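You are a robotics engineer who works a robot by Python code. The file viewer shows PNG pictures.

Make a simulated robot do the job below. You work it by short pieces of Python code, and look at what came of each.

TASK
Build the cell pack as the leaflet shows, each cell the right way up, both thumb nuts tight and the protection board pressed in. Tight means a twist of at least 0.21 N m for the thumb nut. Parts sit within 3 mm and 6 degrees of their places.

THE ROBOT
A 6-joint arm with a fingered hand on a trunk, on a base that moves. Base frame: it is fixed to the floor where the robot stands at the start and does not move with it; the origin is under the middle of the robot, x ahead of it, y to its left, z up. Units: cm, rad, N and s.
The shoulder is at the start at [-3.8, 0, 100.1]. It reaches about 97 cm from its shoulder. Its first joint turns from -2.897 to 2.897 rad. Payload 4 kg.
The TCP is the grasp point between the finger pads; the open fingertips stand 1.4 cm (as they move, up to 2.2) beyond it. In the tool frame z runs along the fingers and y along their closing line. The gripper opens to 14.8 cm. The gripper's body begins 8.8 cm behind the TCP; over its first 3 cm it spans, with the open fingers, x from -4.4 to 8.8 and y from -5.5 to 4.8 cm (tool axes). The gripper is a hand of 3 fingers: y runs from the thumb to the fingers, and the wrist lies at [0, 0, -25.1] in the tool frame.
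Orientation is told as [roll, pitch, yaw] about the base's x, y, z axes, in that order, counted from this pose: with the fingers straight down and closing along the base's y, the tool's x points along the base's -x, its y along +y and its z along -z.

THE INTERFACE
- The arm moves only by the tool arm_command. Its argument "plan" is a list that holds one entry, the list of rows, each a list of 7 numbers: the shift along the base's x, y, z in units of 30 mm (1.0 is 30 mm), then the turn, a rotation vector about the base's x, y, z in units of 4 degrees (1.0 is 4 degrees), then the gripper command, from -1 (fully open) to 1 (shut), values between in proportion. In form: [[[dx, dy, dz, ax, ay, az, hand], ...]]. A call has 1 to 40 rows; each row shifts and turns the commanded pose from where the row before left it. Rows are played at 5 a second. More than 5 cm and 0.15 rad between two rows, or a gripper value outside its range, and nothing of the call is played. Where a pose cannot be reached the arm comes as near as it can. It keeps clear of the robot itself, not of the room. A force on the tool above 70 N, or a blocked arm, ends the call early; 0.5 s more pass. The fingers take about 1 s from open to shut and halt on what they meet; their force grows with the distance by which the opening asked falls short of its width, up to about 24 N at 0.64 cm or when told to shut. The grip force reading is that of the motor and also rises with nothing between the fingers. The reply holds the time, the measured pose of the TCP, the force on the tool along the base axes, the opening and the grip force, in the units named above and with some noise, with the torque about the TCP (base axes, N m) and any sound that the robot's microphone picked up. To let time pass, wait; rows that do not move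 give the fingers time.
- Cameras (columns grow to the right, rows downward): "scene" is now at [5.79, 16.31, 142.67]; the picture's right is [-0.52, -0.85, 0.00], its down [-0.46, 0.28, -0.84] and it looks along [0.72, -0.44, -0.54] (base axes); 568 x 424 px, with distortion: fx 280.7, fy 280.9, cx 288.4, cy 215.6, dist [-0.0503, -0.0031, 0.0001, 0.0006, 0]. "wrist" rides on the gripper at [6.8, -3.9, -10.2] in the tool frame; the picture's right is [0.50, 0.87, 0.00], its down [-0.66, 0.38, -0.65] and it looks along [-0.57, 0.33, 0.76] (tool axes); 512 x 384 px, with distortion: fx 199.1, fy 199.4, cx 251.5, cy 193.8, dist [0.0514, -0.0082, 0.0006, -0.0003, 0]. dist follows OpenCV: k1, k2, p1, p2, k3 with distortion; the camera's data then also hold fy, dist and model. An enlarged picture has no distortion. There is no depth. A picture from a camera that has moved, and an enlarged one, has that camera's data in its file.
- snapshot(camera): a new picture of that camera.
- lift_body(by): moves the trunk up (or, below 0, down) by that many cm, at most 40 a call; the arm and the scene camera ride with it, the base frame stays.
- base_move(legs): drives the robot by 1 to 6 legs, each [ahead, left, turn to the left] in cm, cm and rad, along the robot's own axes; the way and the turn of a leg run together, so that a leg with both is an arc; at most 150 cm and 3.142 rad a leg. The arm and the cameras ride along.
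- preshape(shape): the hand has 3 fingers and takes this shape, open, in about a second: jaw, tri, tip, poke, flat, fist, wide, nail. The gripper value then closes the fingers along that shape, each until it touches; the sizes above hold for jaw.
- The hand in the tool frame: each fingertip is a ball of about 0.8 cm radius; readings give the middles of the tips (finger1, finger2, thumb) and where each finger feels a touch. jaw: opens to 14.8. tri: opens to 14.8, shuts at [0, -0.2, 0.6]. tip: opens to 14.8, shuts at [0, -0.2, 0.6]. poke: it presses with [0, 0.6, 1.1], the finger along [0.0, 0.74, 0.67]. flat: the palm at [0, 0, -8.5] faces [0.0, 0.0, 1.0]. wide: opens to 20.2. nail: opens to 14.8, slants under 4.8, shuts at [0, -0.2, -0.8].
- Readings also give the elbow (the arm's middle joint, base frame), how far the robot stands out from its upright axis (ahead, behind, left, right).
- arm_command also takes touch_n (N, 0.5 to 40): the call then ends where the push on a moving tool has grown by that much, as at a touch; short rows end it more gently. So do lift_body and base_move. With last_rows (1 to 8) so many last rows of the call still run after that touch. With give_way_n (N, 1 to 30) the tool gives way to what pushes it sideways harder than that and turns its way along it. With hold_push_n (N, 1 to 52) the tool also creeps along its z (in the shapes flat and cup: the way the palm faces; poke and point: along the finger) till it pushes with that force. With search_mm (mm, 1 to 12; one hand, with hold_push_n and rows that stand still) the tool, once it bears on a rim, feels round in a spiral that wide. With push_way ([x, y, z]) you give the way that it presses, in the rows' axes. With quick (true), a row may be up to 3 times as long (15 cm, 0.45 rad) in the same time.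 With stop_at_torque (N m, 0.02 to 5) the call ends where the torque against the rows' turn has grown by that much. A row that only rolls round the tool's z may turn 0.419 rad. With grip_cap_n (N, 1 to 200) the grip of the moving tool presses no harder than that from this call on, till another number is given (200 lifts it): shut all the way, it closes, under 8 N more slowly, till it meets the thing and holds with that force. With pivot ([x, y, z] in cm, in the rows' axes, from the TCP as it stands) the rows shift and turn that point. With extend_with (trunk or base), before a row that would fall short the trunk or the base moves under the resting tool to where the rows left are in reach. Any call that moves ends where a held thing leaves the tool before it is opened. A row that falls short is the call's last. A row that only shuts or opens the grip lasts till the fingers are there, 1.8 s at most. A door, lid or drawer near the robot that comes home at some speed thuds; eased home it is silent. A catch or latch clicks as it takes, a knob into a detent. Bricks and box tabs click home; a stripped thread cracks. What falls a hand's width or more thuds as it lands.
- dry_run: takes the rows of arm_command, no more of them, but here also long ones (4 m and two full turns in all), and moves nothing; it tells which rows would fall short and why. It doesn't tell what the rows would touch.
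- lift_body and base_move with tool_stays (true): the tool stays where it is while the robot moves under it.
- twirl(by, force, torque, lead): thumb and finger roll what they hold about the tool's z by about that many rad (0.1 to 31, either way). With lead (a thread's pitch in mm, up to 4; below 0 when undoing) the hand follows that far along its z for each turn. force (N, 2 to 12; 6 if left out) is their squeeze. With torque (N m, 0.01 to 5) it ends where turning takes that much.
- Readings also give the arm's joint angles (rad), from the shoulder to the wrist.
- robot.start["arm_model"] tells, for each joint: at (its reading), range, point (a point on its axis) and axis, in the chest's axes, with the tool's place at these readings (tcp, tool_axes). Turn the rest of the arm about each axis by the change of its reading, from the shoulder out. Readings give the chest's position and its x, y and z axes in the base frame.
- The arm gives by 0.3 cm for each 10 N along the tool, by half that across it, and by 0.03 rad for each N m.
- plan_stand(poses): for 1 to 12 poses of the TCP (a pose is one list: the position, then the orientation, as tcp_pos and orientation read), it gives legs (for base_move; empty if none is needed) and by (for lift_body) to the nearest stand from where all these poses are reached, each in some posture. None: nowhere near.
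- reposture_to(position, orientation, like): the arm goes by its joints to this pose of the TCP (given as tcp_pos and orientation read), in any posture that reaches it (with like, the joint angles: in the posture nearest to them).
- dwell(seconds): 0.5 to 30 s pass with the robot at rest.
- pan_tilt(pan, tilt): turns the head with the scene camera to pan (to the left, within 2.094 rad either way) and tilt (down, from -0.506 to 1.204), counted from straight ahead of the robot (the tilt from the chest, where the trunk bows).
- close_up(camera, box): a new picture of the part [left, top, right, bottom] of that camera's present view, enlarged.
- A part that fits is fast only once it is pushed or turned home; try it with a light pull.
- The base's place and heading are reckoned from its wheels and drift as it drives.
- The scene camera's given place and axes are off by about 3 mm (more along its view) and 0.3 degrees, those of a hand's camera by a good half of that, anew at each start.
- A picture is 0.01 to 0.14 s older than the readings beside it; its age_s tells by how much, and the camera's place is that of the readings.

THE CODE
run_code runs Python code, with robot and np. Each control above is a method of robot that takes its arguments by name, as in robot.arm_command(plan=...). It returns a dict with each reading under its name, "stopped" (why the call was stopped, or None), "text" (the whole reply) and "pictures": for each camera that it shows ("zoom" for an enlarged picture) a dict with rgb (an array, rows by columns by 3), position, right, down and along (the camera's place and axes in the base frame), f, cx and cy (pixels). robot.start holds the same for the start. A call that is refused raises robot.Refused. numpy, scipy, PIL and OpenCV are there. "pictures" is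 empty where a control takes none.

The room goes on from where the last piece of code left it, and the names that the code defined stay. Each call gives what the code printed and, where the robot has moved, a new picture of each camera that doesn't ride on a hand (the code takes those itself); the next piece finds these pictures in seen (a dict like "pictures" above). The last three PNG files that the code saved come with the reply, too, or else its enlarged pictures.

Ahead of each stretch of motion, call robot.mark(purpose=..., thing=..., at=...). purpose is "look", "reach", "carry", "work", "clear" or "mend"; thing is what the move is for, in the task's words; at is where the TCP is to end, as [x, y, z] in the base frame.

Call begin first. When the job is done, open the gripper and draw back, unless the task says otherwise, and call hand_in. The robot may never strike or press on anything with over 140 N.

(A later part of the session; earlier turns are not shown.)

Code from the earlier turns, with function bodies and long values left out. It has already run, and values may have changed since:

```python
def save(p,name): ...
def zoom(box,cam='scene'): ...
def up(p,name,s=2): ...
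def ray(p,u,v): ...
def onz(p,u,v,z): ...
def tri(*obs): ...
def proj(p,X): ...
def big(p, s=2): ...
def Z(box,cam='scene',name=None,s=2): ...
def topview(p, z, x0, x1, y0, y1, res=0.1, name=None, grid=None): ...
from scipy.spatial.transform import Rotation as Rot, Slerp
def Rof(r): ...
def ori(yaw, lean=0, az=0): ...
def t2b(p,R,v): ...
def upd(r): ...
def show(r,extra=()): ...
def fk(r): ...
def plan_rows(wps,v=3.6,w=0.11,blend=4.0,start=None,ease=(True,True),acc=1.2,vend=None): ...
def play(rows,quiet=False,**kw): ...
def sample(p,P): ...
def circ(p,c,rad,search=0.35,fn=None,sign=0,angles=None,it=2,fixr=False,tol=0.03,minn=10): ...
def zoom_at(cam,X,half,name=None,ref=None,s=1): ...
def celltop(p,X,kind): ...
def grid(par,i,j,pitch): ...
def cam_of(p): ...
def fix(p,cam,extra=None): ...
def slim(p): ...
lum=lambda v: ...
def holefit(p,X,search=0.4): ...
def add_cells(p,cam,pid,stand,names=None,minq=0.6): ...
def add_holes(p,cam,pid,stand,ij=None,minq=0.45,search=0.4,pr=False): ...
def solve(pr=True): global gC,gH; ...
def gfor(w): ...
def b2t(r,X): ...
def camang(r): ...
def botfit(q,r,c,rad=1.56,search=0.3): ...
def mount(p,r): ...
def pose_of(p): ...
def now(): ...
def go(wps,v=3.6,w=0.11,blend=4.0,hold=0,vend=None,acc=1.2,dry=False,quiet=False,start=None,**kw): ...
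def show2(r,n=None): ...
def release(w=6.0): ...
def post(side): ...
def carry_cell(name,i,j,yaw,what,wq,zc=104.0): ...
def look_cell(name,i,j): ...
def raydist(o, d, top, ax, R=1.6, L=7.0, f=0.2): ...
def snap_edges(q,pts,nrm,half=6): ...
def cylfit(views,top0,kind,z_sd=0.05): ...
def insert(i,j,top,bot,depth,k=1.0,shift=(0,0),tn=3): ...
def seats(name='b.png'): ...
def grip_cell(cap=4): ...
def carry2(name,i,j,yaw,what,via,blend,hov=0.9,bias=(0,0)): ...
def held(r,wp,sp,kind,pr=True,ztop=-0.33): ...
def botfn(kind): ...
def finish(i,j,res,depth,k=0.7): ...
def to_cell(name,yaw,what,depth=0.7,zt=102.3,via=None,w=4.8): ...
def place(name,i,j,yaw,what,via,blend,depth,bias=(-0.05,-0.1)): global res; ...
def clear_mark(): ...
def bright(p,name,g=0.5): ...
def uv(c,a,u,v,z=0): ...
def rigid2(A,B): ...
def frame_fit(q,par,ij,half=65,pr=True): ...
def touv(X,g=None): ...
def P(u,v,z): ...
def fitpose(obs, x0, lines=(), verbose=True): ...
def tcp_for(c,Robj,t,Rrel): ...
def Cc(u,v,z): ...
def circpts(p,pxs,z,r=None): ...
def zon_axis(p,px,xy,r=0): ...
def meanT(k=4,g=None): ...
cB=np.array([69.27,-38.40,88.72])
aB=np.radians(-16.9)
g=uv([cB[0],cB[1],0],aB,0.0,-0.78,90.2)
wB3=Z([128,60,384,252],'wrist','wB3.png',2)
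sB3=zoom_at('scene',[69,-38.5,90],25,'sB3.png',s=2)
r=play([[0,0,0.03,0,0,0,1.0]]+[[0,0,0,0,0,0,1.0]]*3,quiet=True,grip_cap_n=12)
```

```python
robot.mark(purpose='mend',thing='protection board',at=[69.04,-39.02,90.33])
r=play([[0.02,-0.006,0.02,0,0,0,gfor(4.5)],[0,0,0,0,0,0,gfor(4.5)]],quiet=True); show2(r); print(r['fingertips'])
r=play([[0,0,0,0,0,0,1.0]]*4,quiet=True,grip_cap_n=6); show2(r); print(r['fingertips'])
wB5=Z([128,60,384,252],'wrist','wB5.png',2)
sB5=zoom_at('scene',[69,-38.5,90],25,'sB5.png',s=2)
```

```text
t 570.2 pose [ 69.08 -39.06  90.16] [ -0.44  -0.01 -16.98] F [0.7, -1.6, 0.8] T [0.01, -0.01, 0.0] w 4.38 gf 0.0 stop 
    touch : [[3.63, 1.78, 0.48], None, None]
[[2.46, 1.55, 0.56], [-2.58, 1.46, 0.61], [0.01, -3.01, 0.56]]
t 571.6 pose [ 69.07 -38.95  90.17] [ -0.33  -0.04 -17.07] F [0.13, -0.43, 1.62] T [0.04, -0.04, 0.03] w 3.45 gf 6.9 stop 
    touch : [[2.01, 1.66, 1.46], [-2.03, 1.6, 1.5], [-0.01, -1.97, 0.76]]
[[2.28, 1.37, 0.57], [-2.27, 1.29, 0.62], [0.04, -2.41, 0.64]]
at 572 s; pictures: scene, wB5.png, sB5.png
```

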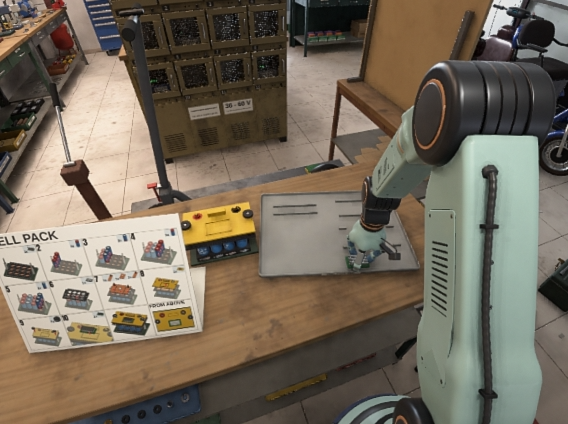

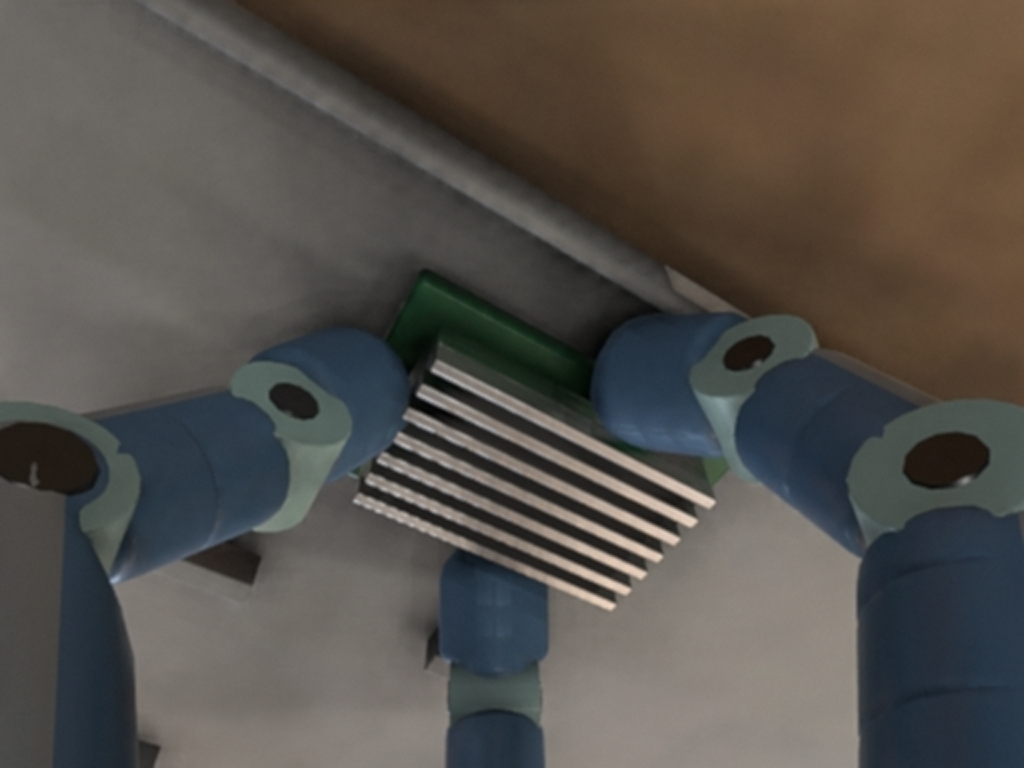

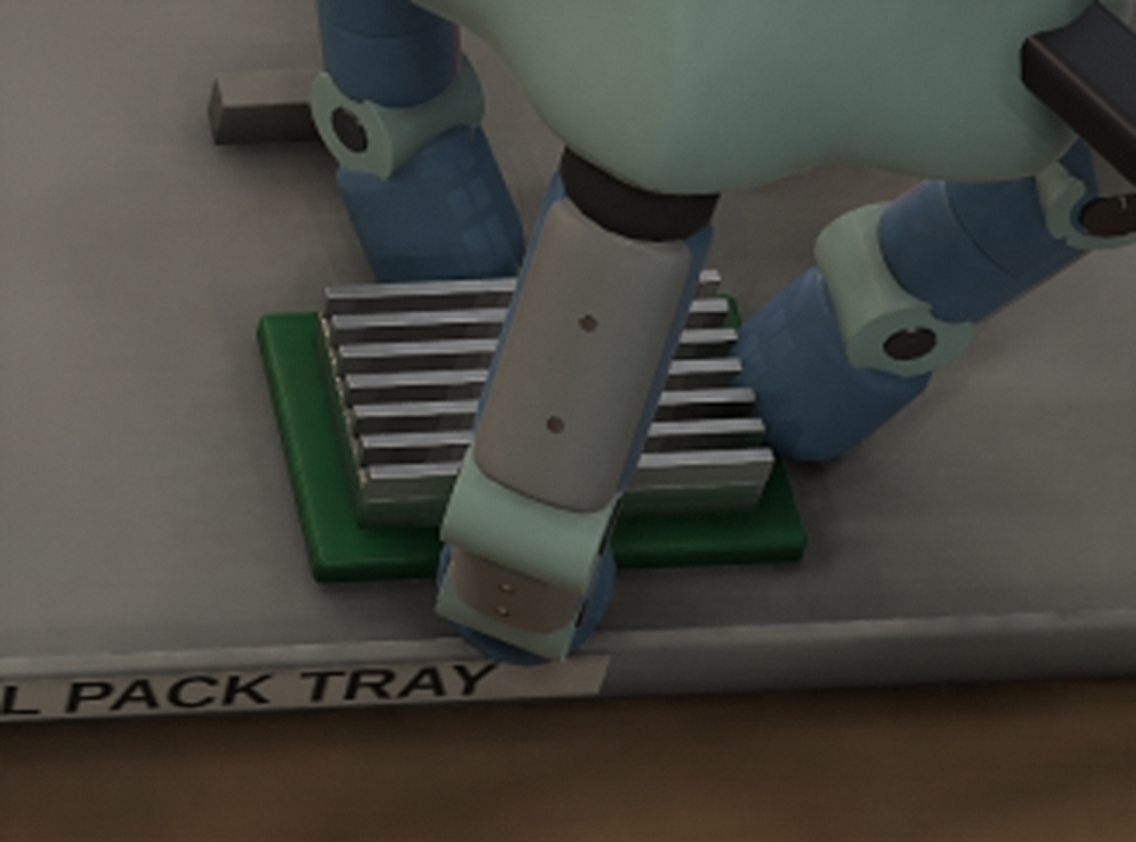

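```python
r=play([[0,0,0,0,0,0,gfor(4.2)],[0,0,0.05,0,0,0,gfor(4.2)],[0,0,0,0,0,0,gfor(4.2)]],quiet=True); show2(r); print(r['fingertips'])
r=play([[0,0,0,0,0,0,1.0]]*4,quiet=True,grip_cap_n=6); show2(r); print(r['fingertips'])
wB5=Z([128,60,384,252],'wrist','wB5.png',2)
sB5=zoom_at('scene',[69,-38.5,90],25,'sB5.png',s=2)
```

```text
t 572.8 pose [ 69.13 -39.05  90.36] [ -0.48  -0.09 -17.04] F [0.2, 1.2, 0.5] T [0.02, -0.03, -0.04] w 4.36 gf 0.0 stop 
[[2.5, 1.52, 0.64], [-2.61, 1.53, 0.51], [0.02, -2.88, 0.59]]
t 574.0 pose [ 69.14 -39.06  90.39] [ -0.4   -0.17 -17.02] F [-0.08, 0.24, 0.68] T [0.06, -0.05, 0.0] w 3.58 gf 6.1 stop 
    touch : [[1.91, 1.39, 1.46], [-2.08, 1.59, 1.53], [0.02, -1.8, 0.54]]
[[2.31, 1.2, 0.54], [-2.43, 1.3, 0.56], [0.03, -2.41, 0.53]]
at 574 s; pictures: scene, wB5.png, sB5.png
```

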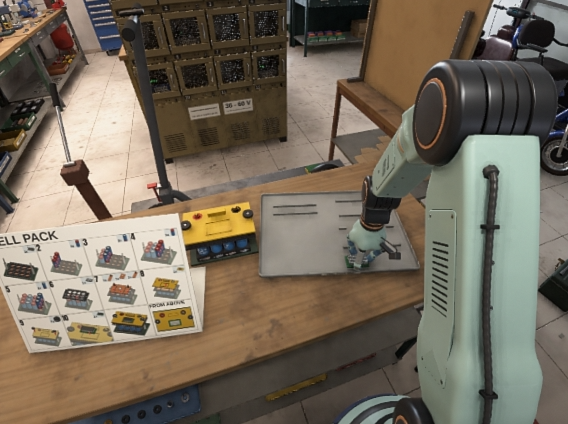

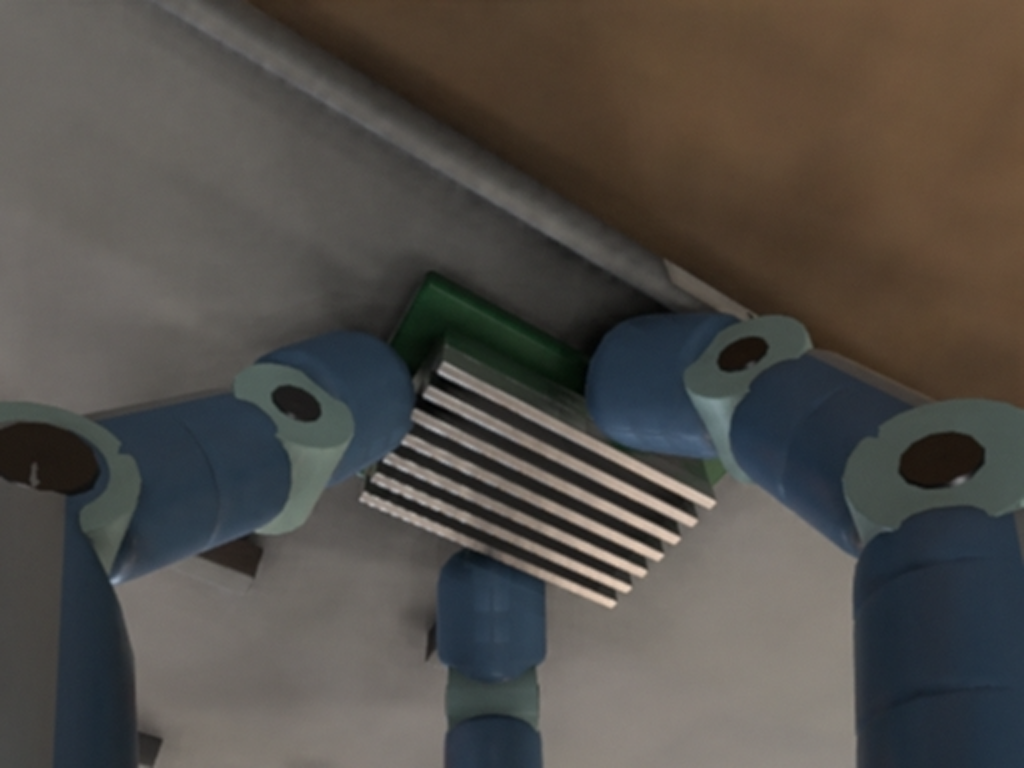

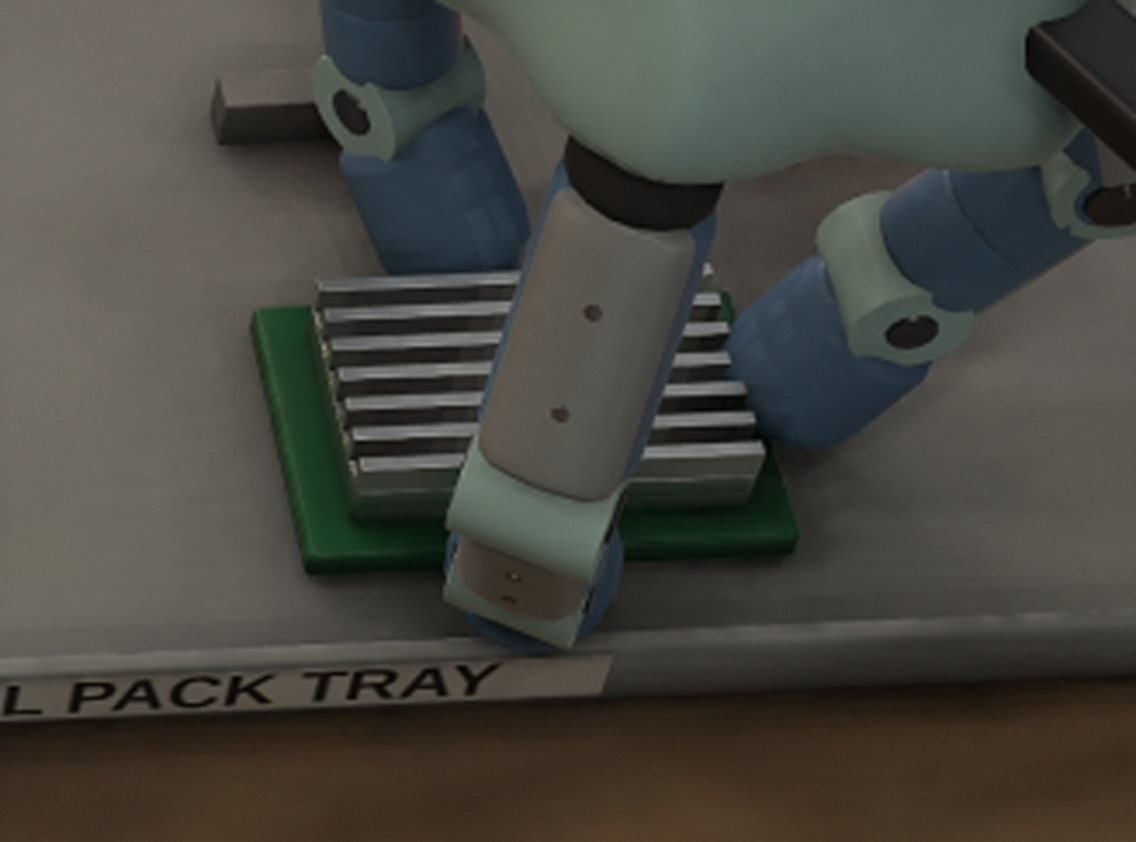

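```python
pw=fix(wB5,'wrist'); ps=fix(sB5,'scene'); n=now()
for k,a_,b_ in [('fr',(432,277),(796,537)),('h_fr',(440,362),(764,451)),('h_bl',(611,607),(318,281)),('h_fl',(716,500),(360,471))]:
    X,e=tri((pw,*a_),(ps,*b_)); print(k,X,b2t(n,X),np.round(e,2))
pw3=fix(wB3,'wrist'); ps3=fix(sB3,'scene')
for k,a_,b_ in [('fr',(419,276),(811,546)),('h_fr',(427,363),(779,461)),('h_bl',(605,613),(331,290)),('h_fl',(711,506),(375,481))]:
    X,e=tri((pw3,*a_),(ps3,*b_)); print('before',k,X,np.round(e,2))
q=zoom_at('wrist',t2b(n['tcp_pos'],Rof(n),np.array([2.0,0.5,1.2])),25,None,s=2); bright(q,'a.png',0.55)
q=zoom_at('scene',[68,-38.5,89],12,None,s=2); bright(q,'b.png',0.55)
```

```text
fr [ 66.61 -40.68  88.81] [ 1.95 -2.28  1.59] [0.01 0.01]
h_fr [ 67.32 -40.35  89.98] [ 1.37 -1.77  0.42] [0.02 0.02]
h_bl [ 71.64 -36.28  89.99] [-1.57  3.39  0.38] [0.03 0.03]
h_fl [ 68.83 -35.36  89.96] [1.38 3.44 0.41] [0.02 0.02]
before fr [ 66.41 -40.81  88.78] [0.03 0.03]
before h_fr [ 67.13 -40.49  89.92] [0.01 0.01]
before h_bl [ 71.44 -36.38  90.  ] [0.03 0.03]
before h_fl [ 68.62 -35.47  90.  ] [0.03 0.03]
at 574 s; pictures: a.png, b.png
```

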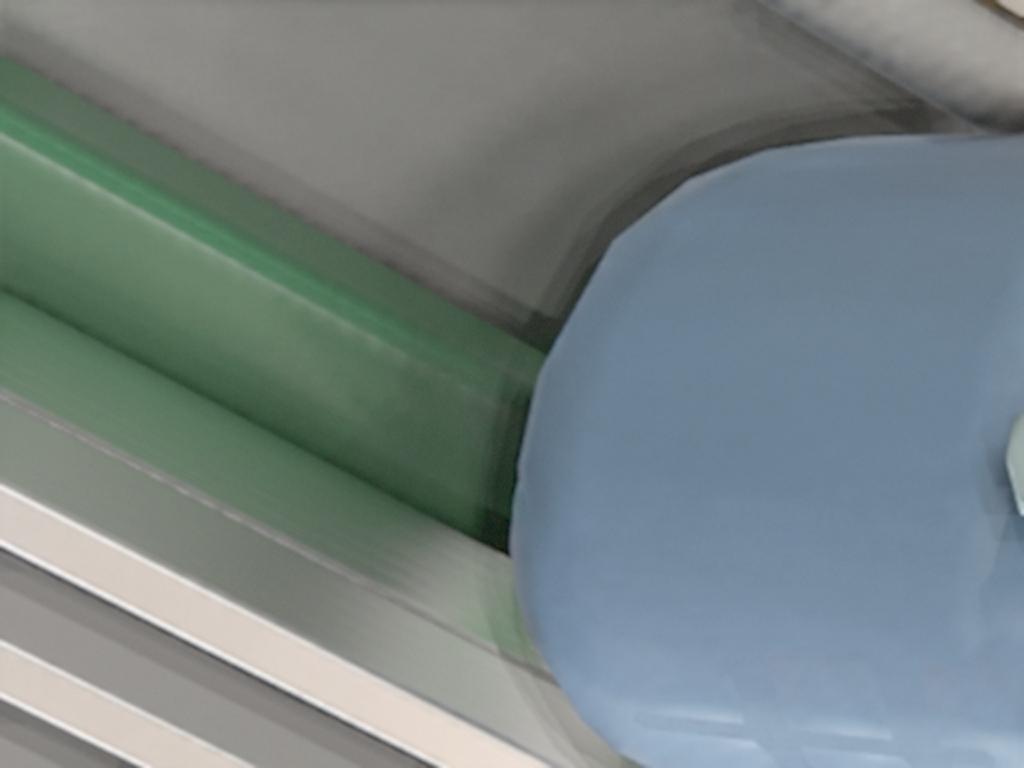

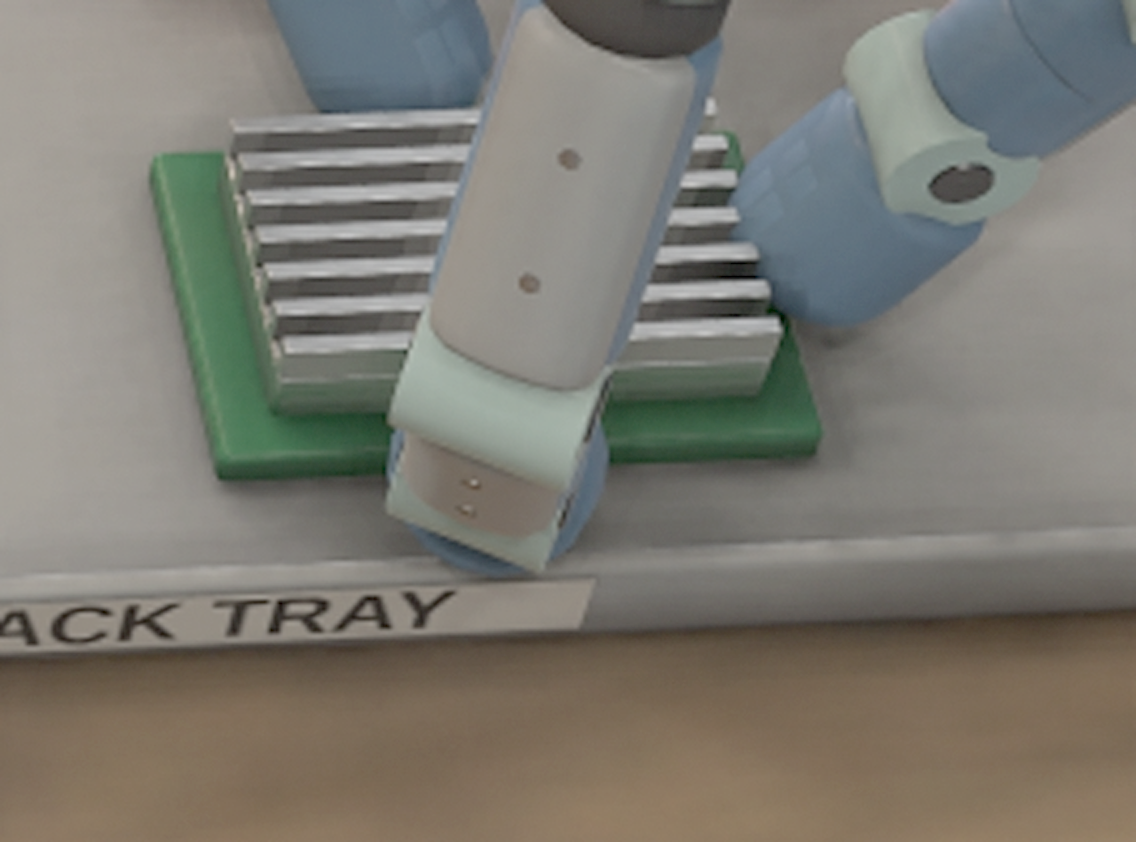

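```python
r=play([[0,0,0,0,0,0,1.0]]*4,quiet=True,grip_cap_n=15); show2(r); print(r['fingertips'])
wB6=Z([128,60,384,252],'wrist','wB6.png',2)
sB6=zoom_at('scene',[69,-38.5,90],25,'sB6.png',s=2)
```

```text
t 574.9 pose [ 69.14 -39.06  90.34] [ -0.49  -0.1  -17.04] F [0.03, 0.21, 0.43] T [0.0, 0.02, 0.0] w 3.53 gf 14.7 stop 
    touch : [[1.39, 1.01, 0.41], [-1.58, 1.08, 0.48], [0.0, -1.65, 0.32]]
[[1.88, 1.0, 0.4], [-2.13, 1.12, 0.39], [0.01, -2.07, 0.42]]
at 575 s; pictures: scene, wB6.png, sB6.png
```

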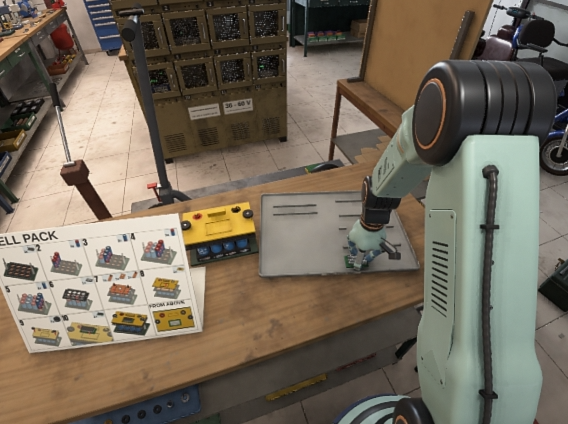

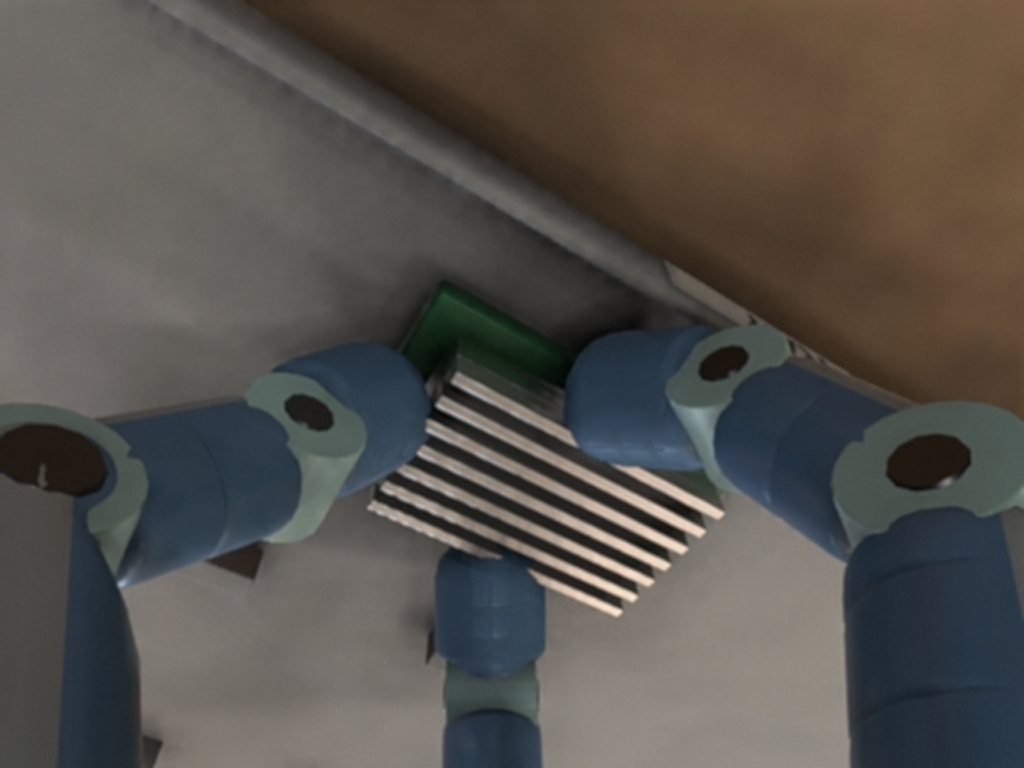

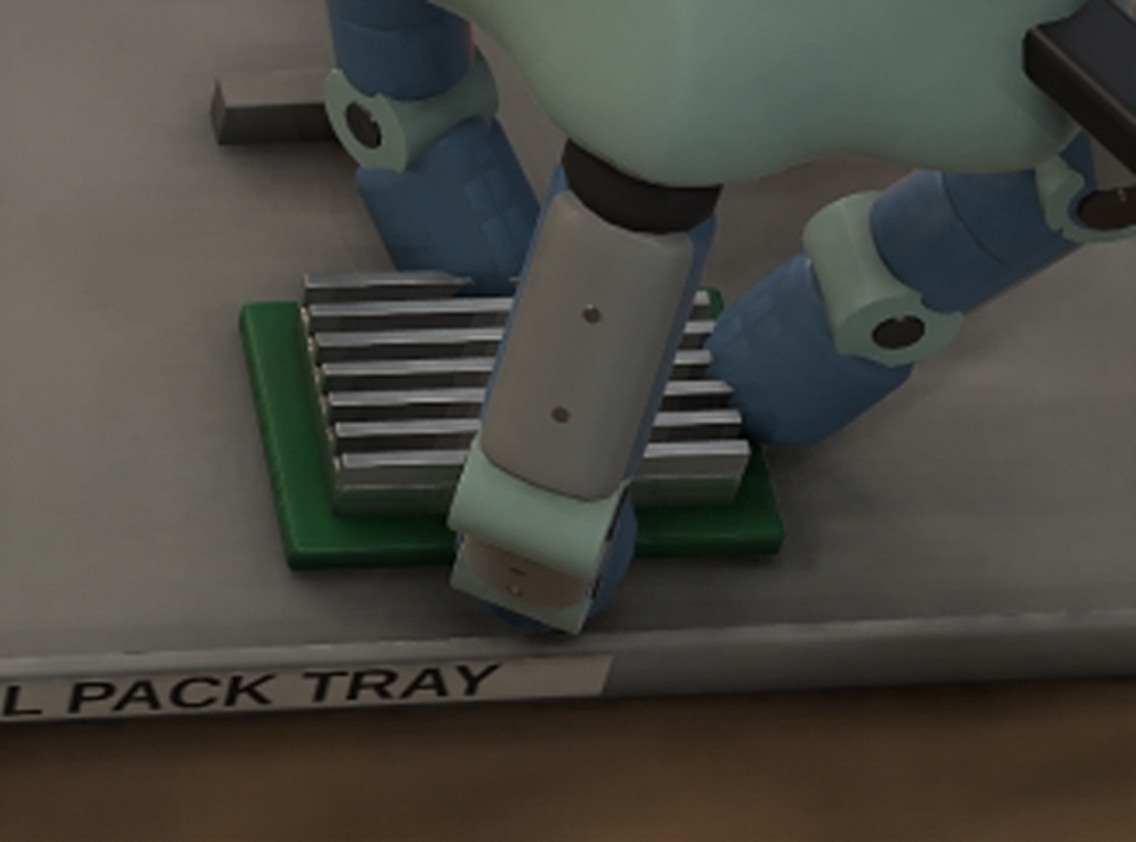

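```python
robot.mark(purpose='carry',thing='protection board',at=list(P(-2.05,-1.0,99.75)))
r=play([[0,0,0.13,0,0,0,1.0]]+[[0,0,0.26,0,0,0,1.0]]*3,quiet=True); show2(r); print(r['fingertips'])
wB7=Z([128,60,384,252],'wrist','wB7.png',2)
sB7=zoom_at('scene',[69,-38.5,92],25,'sB7.png',s=2)
```

```text
t 576.1 pose [ 68.91 -38.88  93.16] [ -0.46  -0.01 -17.  ] F [-0.3, 0.3, 0.0] T [-0.03, 0.0, 0.01] w 3.53 gf 14.8 stop 
    touch : [[1.42, 1.07, 0.38], [-1.61, 1.12, 0.51], [0.0, -1.65, 0.43]]
[[1.88, 1.0, 0.4], [-2.13, 1.12, 0.39], [0.01, -2.07, 0.42]]
at 576 s; pictures: scene, wB7.png, sB7.png
```

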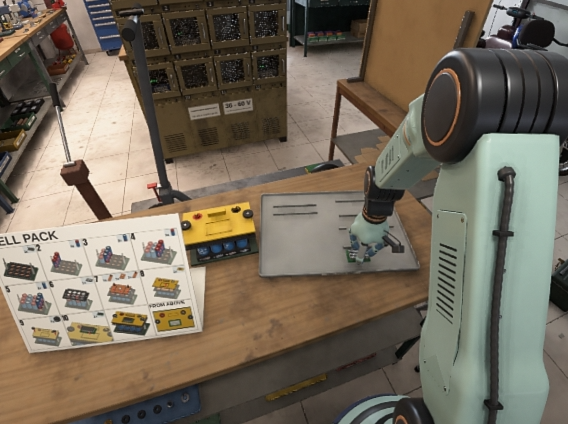

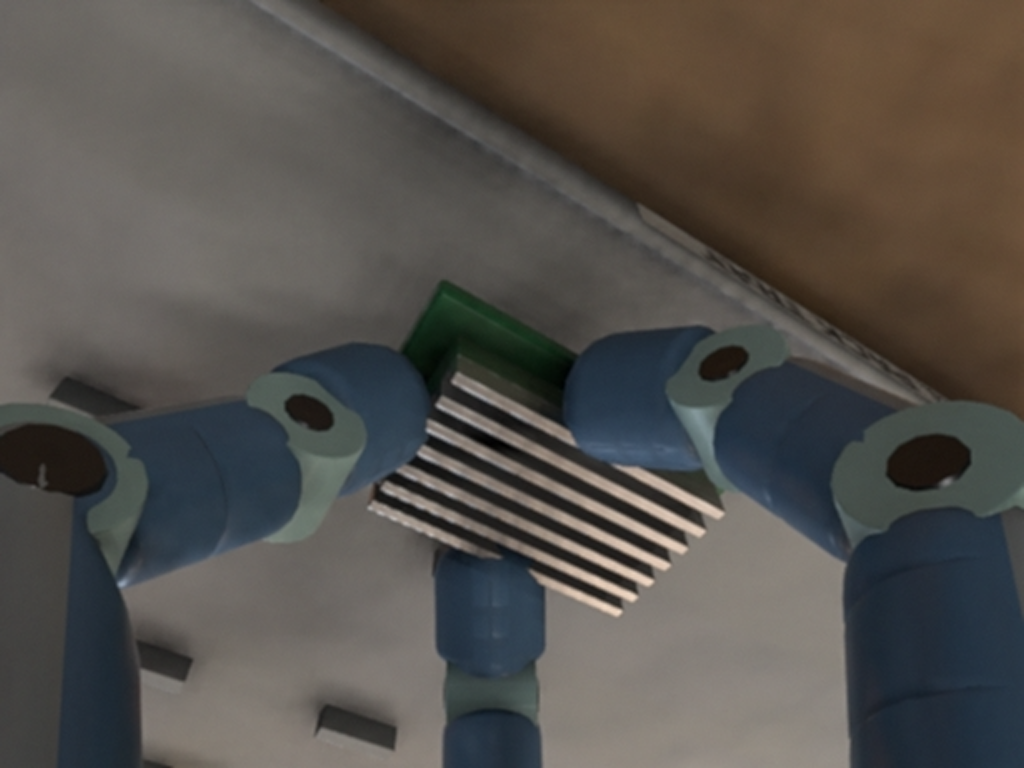

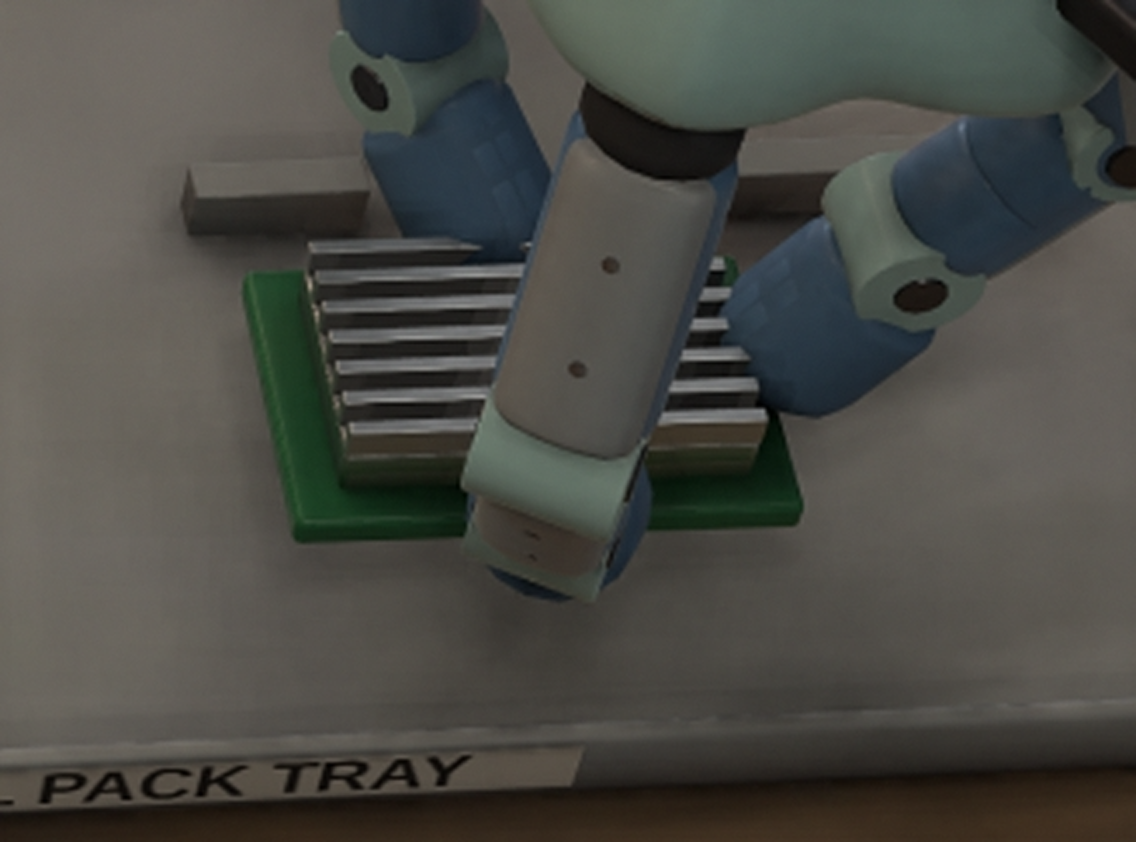

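```python
BL={'fl':(-1.97,3.18,0),'fr':(-1.97,-3.18,0),'bl':(1.97,3.18,0),'br':(1.97,-3.18,0),'hfl':(-1.475,2.6,1.18),'hfr':(-1.475,-2.6,1.18),'hbl':(1.475,2.6,1.18),'hbr':(1.475,-2.6,1.18)}
pw=fix(wB7,'wrist'); ps=fix(sB7,'scene'); n=now()
wobs=[('fr',(445,285)),('hfr',(457,372)),('hbr',(368,507)),('hbl',(618,615)),('hfl',(723,511))]
xB=fitpose([(pw,BL[k],px) for k,px in wobs]+[(ps,BL[k],px) for k,px in [('fl',(294,526)),('fr',(803,510)),('bl',(244,274)),('hbl',(308,242)),('hfl',(348,434)),('hfr',(767,419))]],np.r_[69.3,-38,91.7,0,0,aB])
RB=Rof(n).inv()*Rot.from_euler('xyz',xB[3:]); tB=Rof(n).inv().apply(xB[:3]-n['tcp_pos']); print(tB,RB.as_euler('xyz',degrees=True))
seat=P(-2.14,-0.02,98.2); Rs=Rot.from_euler('z',-5.7,degrees=True)
pT,RT=tcp_for(seat+[0,0,0.95],Rs,tB,RB); print(pT,RT.as_euler('xyz',degrees=True))
p=n['tcp_pos']
r=go([([p[0]+0.5,p[1]+1,97.5],None),([81,-20,103.0],ori(-10)),([pT[0],pT[1],103.0],RT),(pT,RT)],v=3.2,acc=0.7,blend=[3,5,1.5],vend=0.25,hold=1)
print(r['fingertips'])
wB8=Z([128,60,384,252],'wrist','wB8.png',2)
sB8=zoom_at('scene',seat+[0,0,1],20,'sB8.png',s=2)
```

```text
pose [ 69.26 -37.98  91.82] [ -1.76   0.6  -19.2 ] rms 0.028316918239416414
[ 0.07  0.97 -1.33] [-1.3   0.62 -2.2 ]
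[ 87.54  -3.88 100.46] [ 1.28 -0.67 -3.52]
t 580.5 pose [ 87.77  -3.93 100.43] [ 1.64 -0.54 -3.43] F [-0.1, 1.1, -1.2] T [-0.03, 0.03, 0.01] w 3.41 gf 14.6 stop 
    touch : [[1.44, 1.04, 0.46], [-1.58, 1.02, 0.5], [-0.08, -1.62, 0.37]]
[[1.84, 1.03, 0.42], [-2.04, 1.03, 0.43], [0.01, -2.07, 0.42]]
at 581 s; pictures: scene, wB8.png, sB8.png
```

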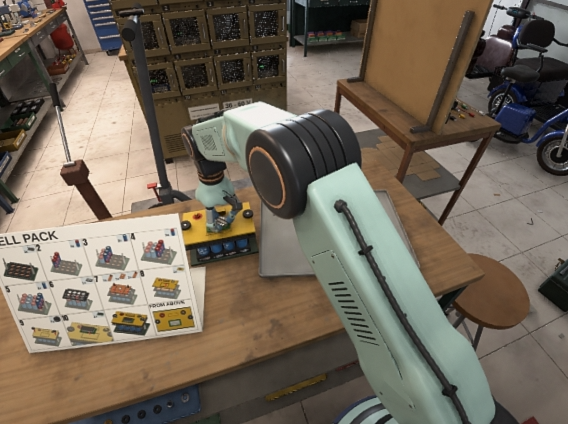

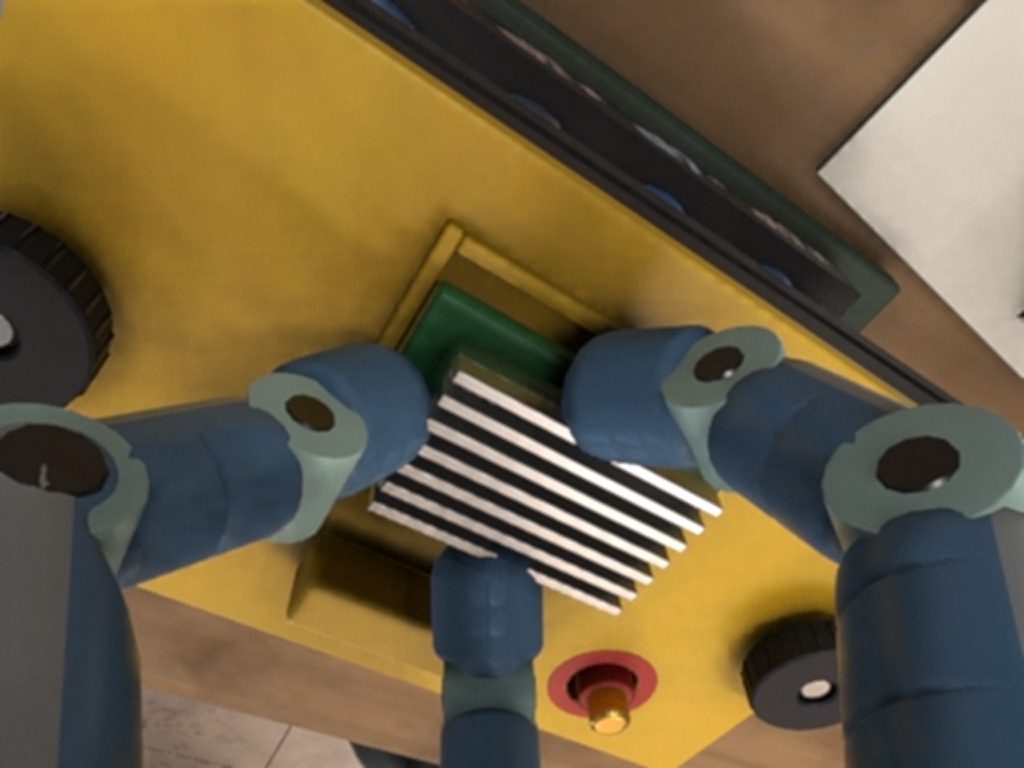

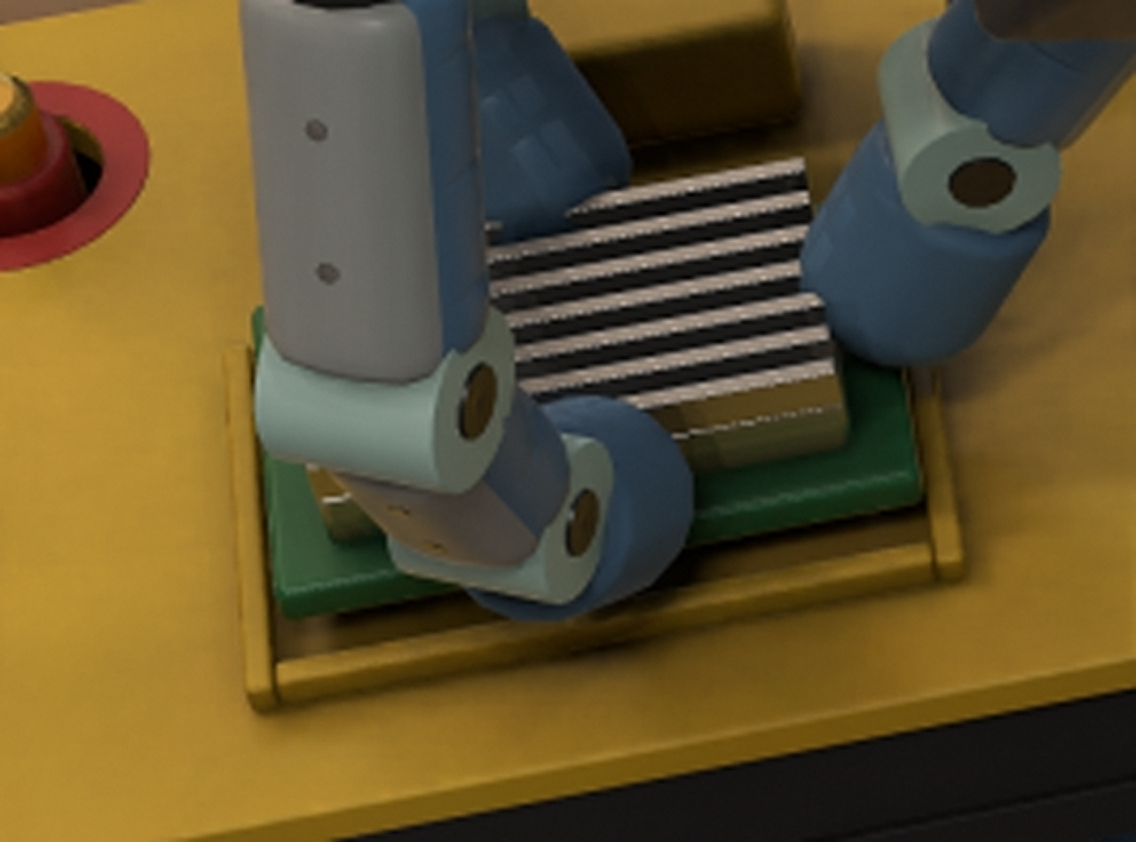

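```python
pw=fix(wB8,'wrist'); ps=fix(sB8,'scene'); n=now()
wobs=[('fr',(444,286)),('hfr',(457,371)),('hbr',(368,507)),('hbl',(616,613)),('hfl',(721,509))]
xB=fitpose([(pw,BL[k],px) for k,px in wobs]+[(ps,BL[k],px) for k,px in [('fl',(277,596)),('fr',(921,477)),('bl',(252,311)),('hbr',(803,158)),('hfl',(308,467)),('hfr',(835,373))]],np.r_[seat+[0,0,1],0,0,-0.1])
print('board',touv(xB[:3]))
SLc={'fr':(-2.37,-3.54,0),'fl':(-2.37,3.54,0),'bl':(2.37,3.54,0),'ifr':(-2.06,-3.25,0),'ifl':(-2.06,3.25,0)}
xS=fitpose([(pw,SLc['fr'],(450,221)),(pw,SLc['ifr'],(457,253)),(ps,SLc['fr'],(965,560)),(ps,SLc['fl'],(248,691)),(ps,SLc['bl'],(224,346)),(ps,SLc['ifl'],(275,662)),(ps,SLc['ifr'],(930,542))],np.r_[seat,0,0,-0.1],
  [(pw,SLc['fr'],SLc['fl'],(618,322)),(pw,SLc['fr'],(2.37,-3.54,0),(378,342)),(ps,SLc['fr'],(2.37,-3.54,0),(941,370))])
print('seat',touv(xS[:3]))
for k,a_,b_ in [('board fr',(444,286),(921,477)),('seat fr',(450,221),(965,560)),('seat ifr',(457,253),(930,542))]:
    X,e=tri((pw,*a_),(ps,*b_)); print(k,touv(X),np.round(e,2))
```

```text
pose [87.93 -2.95 98.94] [-0.42 -1.15 -5.46] rms 0.041571810085533484
board [-1.89 -0.06 98.94]
pose [87.71 -2.87 98.24] [-1.   -1.04 -6.28] rms 0.039752806769211856
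seat [-2.12 -0.   98.24]
board fr [-3.86 -3.21 98.83] [0.08 0.08]
seat fr [-4.53 -3.5  98.21] [0.06 0.06]
seat ifr [-4.16 -3.17 98.17] [0.08 0.08]
at 581 s; pictures: none, as the robot has not moved
```

```python
n=now()
RB=Rof(n).inv()*Rot.from_euler('xyz',xB[3:]); tB=Rof(n).inv().apply(xB[:3]-n['tcp_pos'])
Ro=Rot.from_euler('xyz',[-0.5,-0.8,-5.95],degrees=True)
p1,R1=tcp_for(P(-2.12,0.01,98.68),Ro,tB,RB)
r=go([(p1,R1)],v=0.3,acc=0.3,touch_n=3,start=n,hold=1)
wB9=Z([128,60,384,252],'wrist','wB9.png',2)
sB9=zoom_at('scene',seat+[0,0,1],20,'sB9.png',s=2)
```

```text
t 581.5 pose [ 87.48  -3.79 100.09] [ 1.72 -0.59 -4.  ] F [0.3, 0.4, -0.8] T [0.0, -0.01, -0.02] w 3.41 gf 15.1 stop 
    touch : [[1.47, 0.91, 0.52], [-1.65, 0.91, 0.51], [0.04, -1.61, 0.36]]
at 582 s; pictures: scene, wB9.png, sB9.png
```

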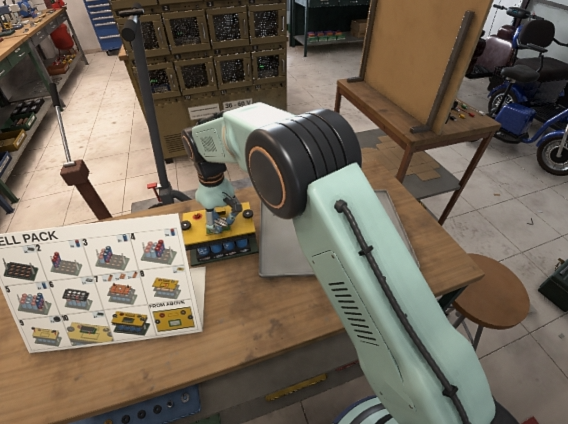

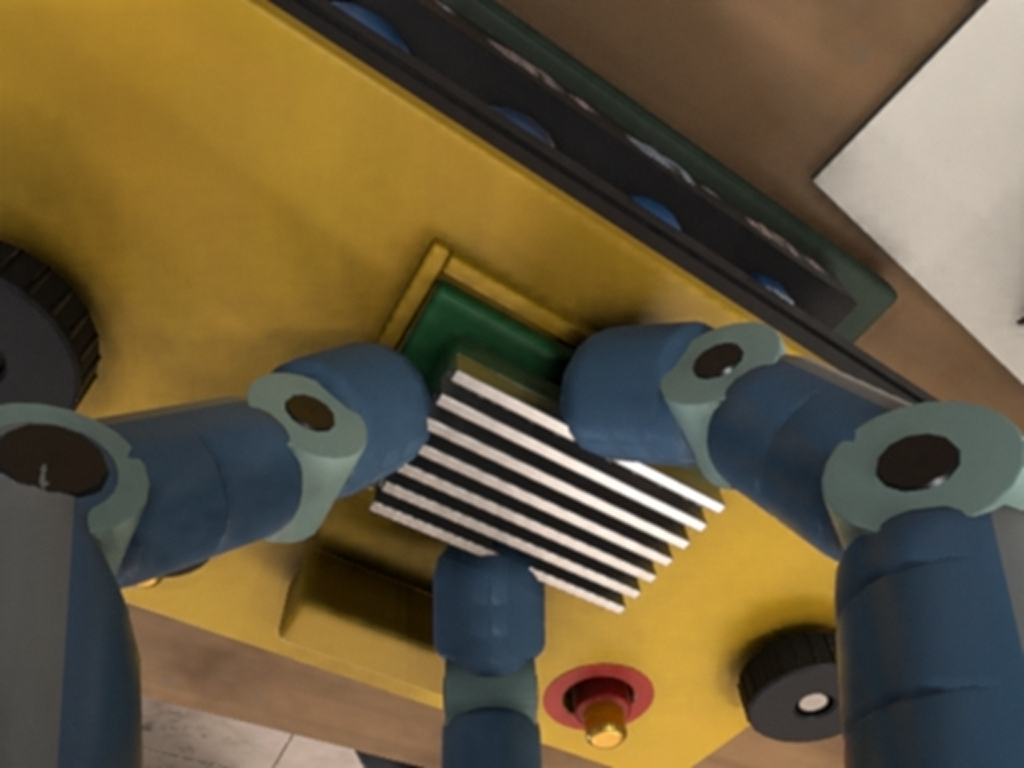

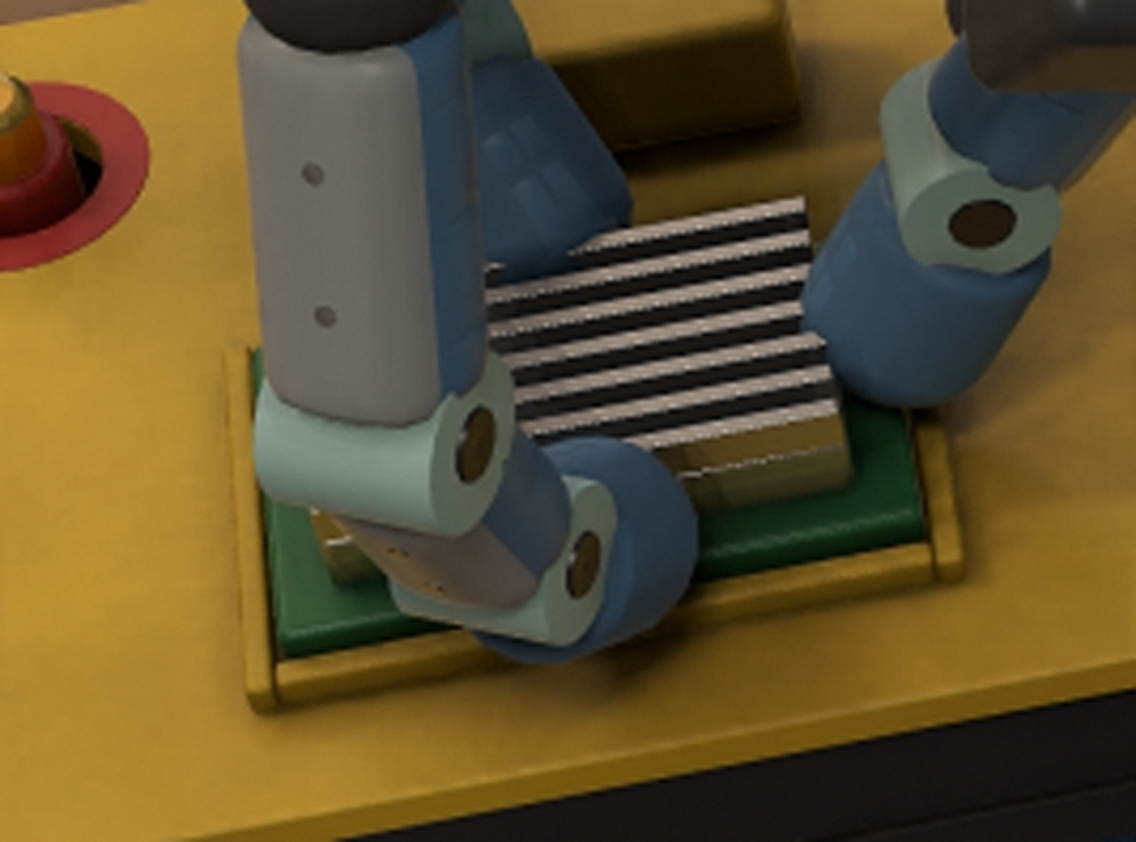

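```python
n=now(); p=n['tcp_pos']
r=go([(p+[0.01,0,-0.8],None)],v=0.14,acc=0.14,touch_n=4,start=n)
print(r['text'].split('\n')[-3:],r['fingertips'])
wB10=Z([128,60,384,252],'wrist','wB10.png',2)
sB10=zoom_at('scene',seat+[0,0,1],20,'sB10.png',s=2)
```

```text
t 583.1 pose [87.47 -3.83 99.85] [ 1.66 -0.37 -3.86] F [0.4, -0.4, 0.5] T [-0.01, 0.07, 0.03] w 3.45 gf 14.7 stop stopped in row 5: the force on the tool changed by as much as was asked; the commanded pos
    touch : [[1.31, 0.91, 0.54], [-1.55, 1.01, 0.38], [-0.03, -1.64, 0.4]]
    heard : snap
['head pan, tilt: [-0.351, 0.801]', 'heard: snap', "stopped in row 5: the force on the tool changed by as much as was asked; the commanded pose now lies on the row's line, as far along as the tool got"] [[1.92, 0.92, 0.49], [-2.12, 0.91, 0.5], [0.01, -2.07, 0.42]]
at 583 s; pictures: scene, wB10.png, sB10.png
```

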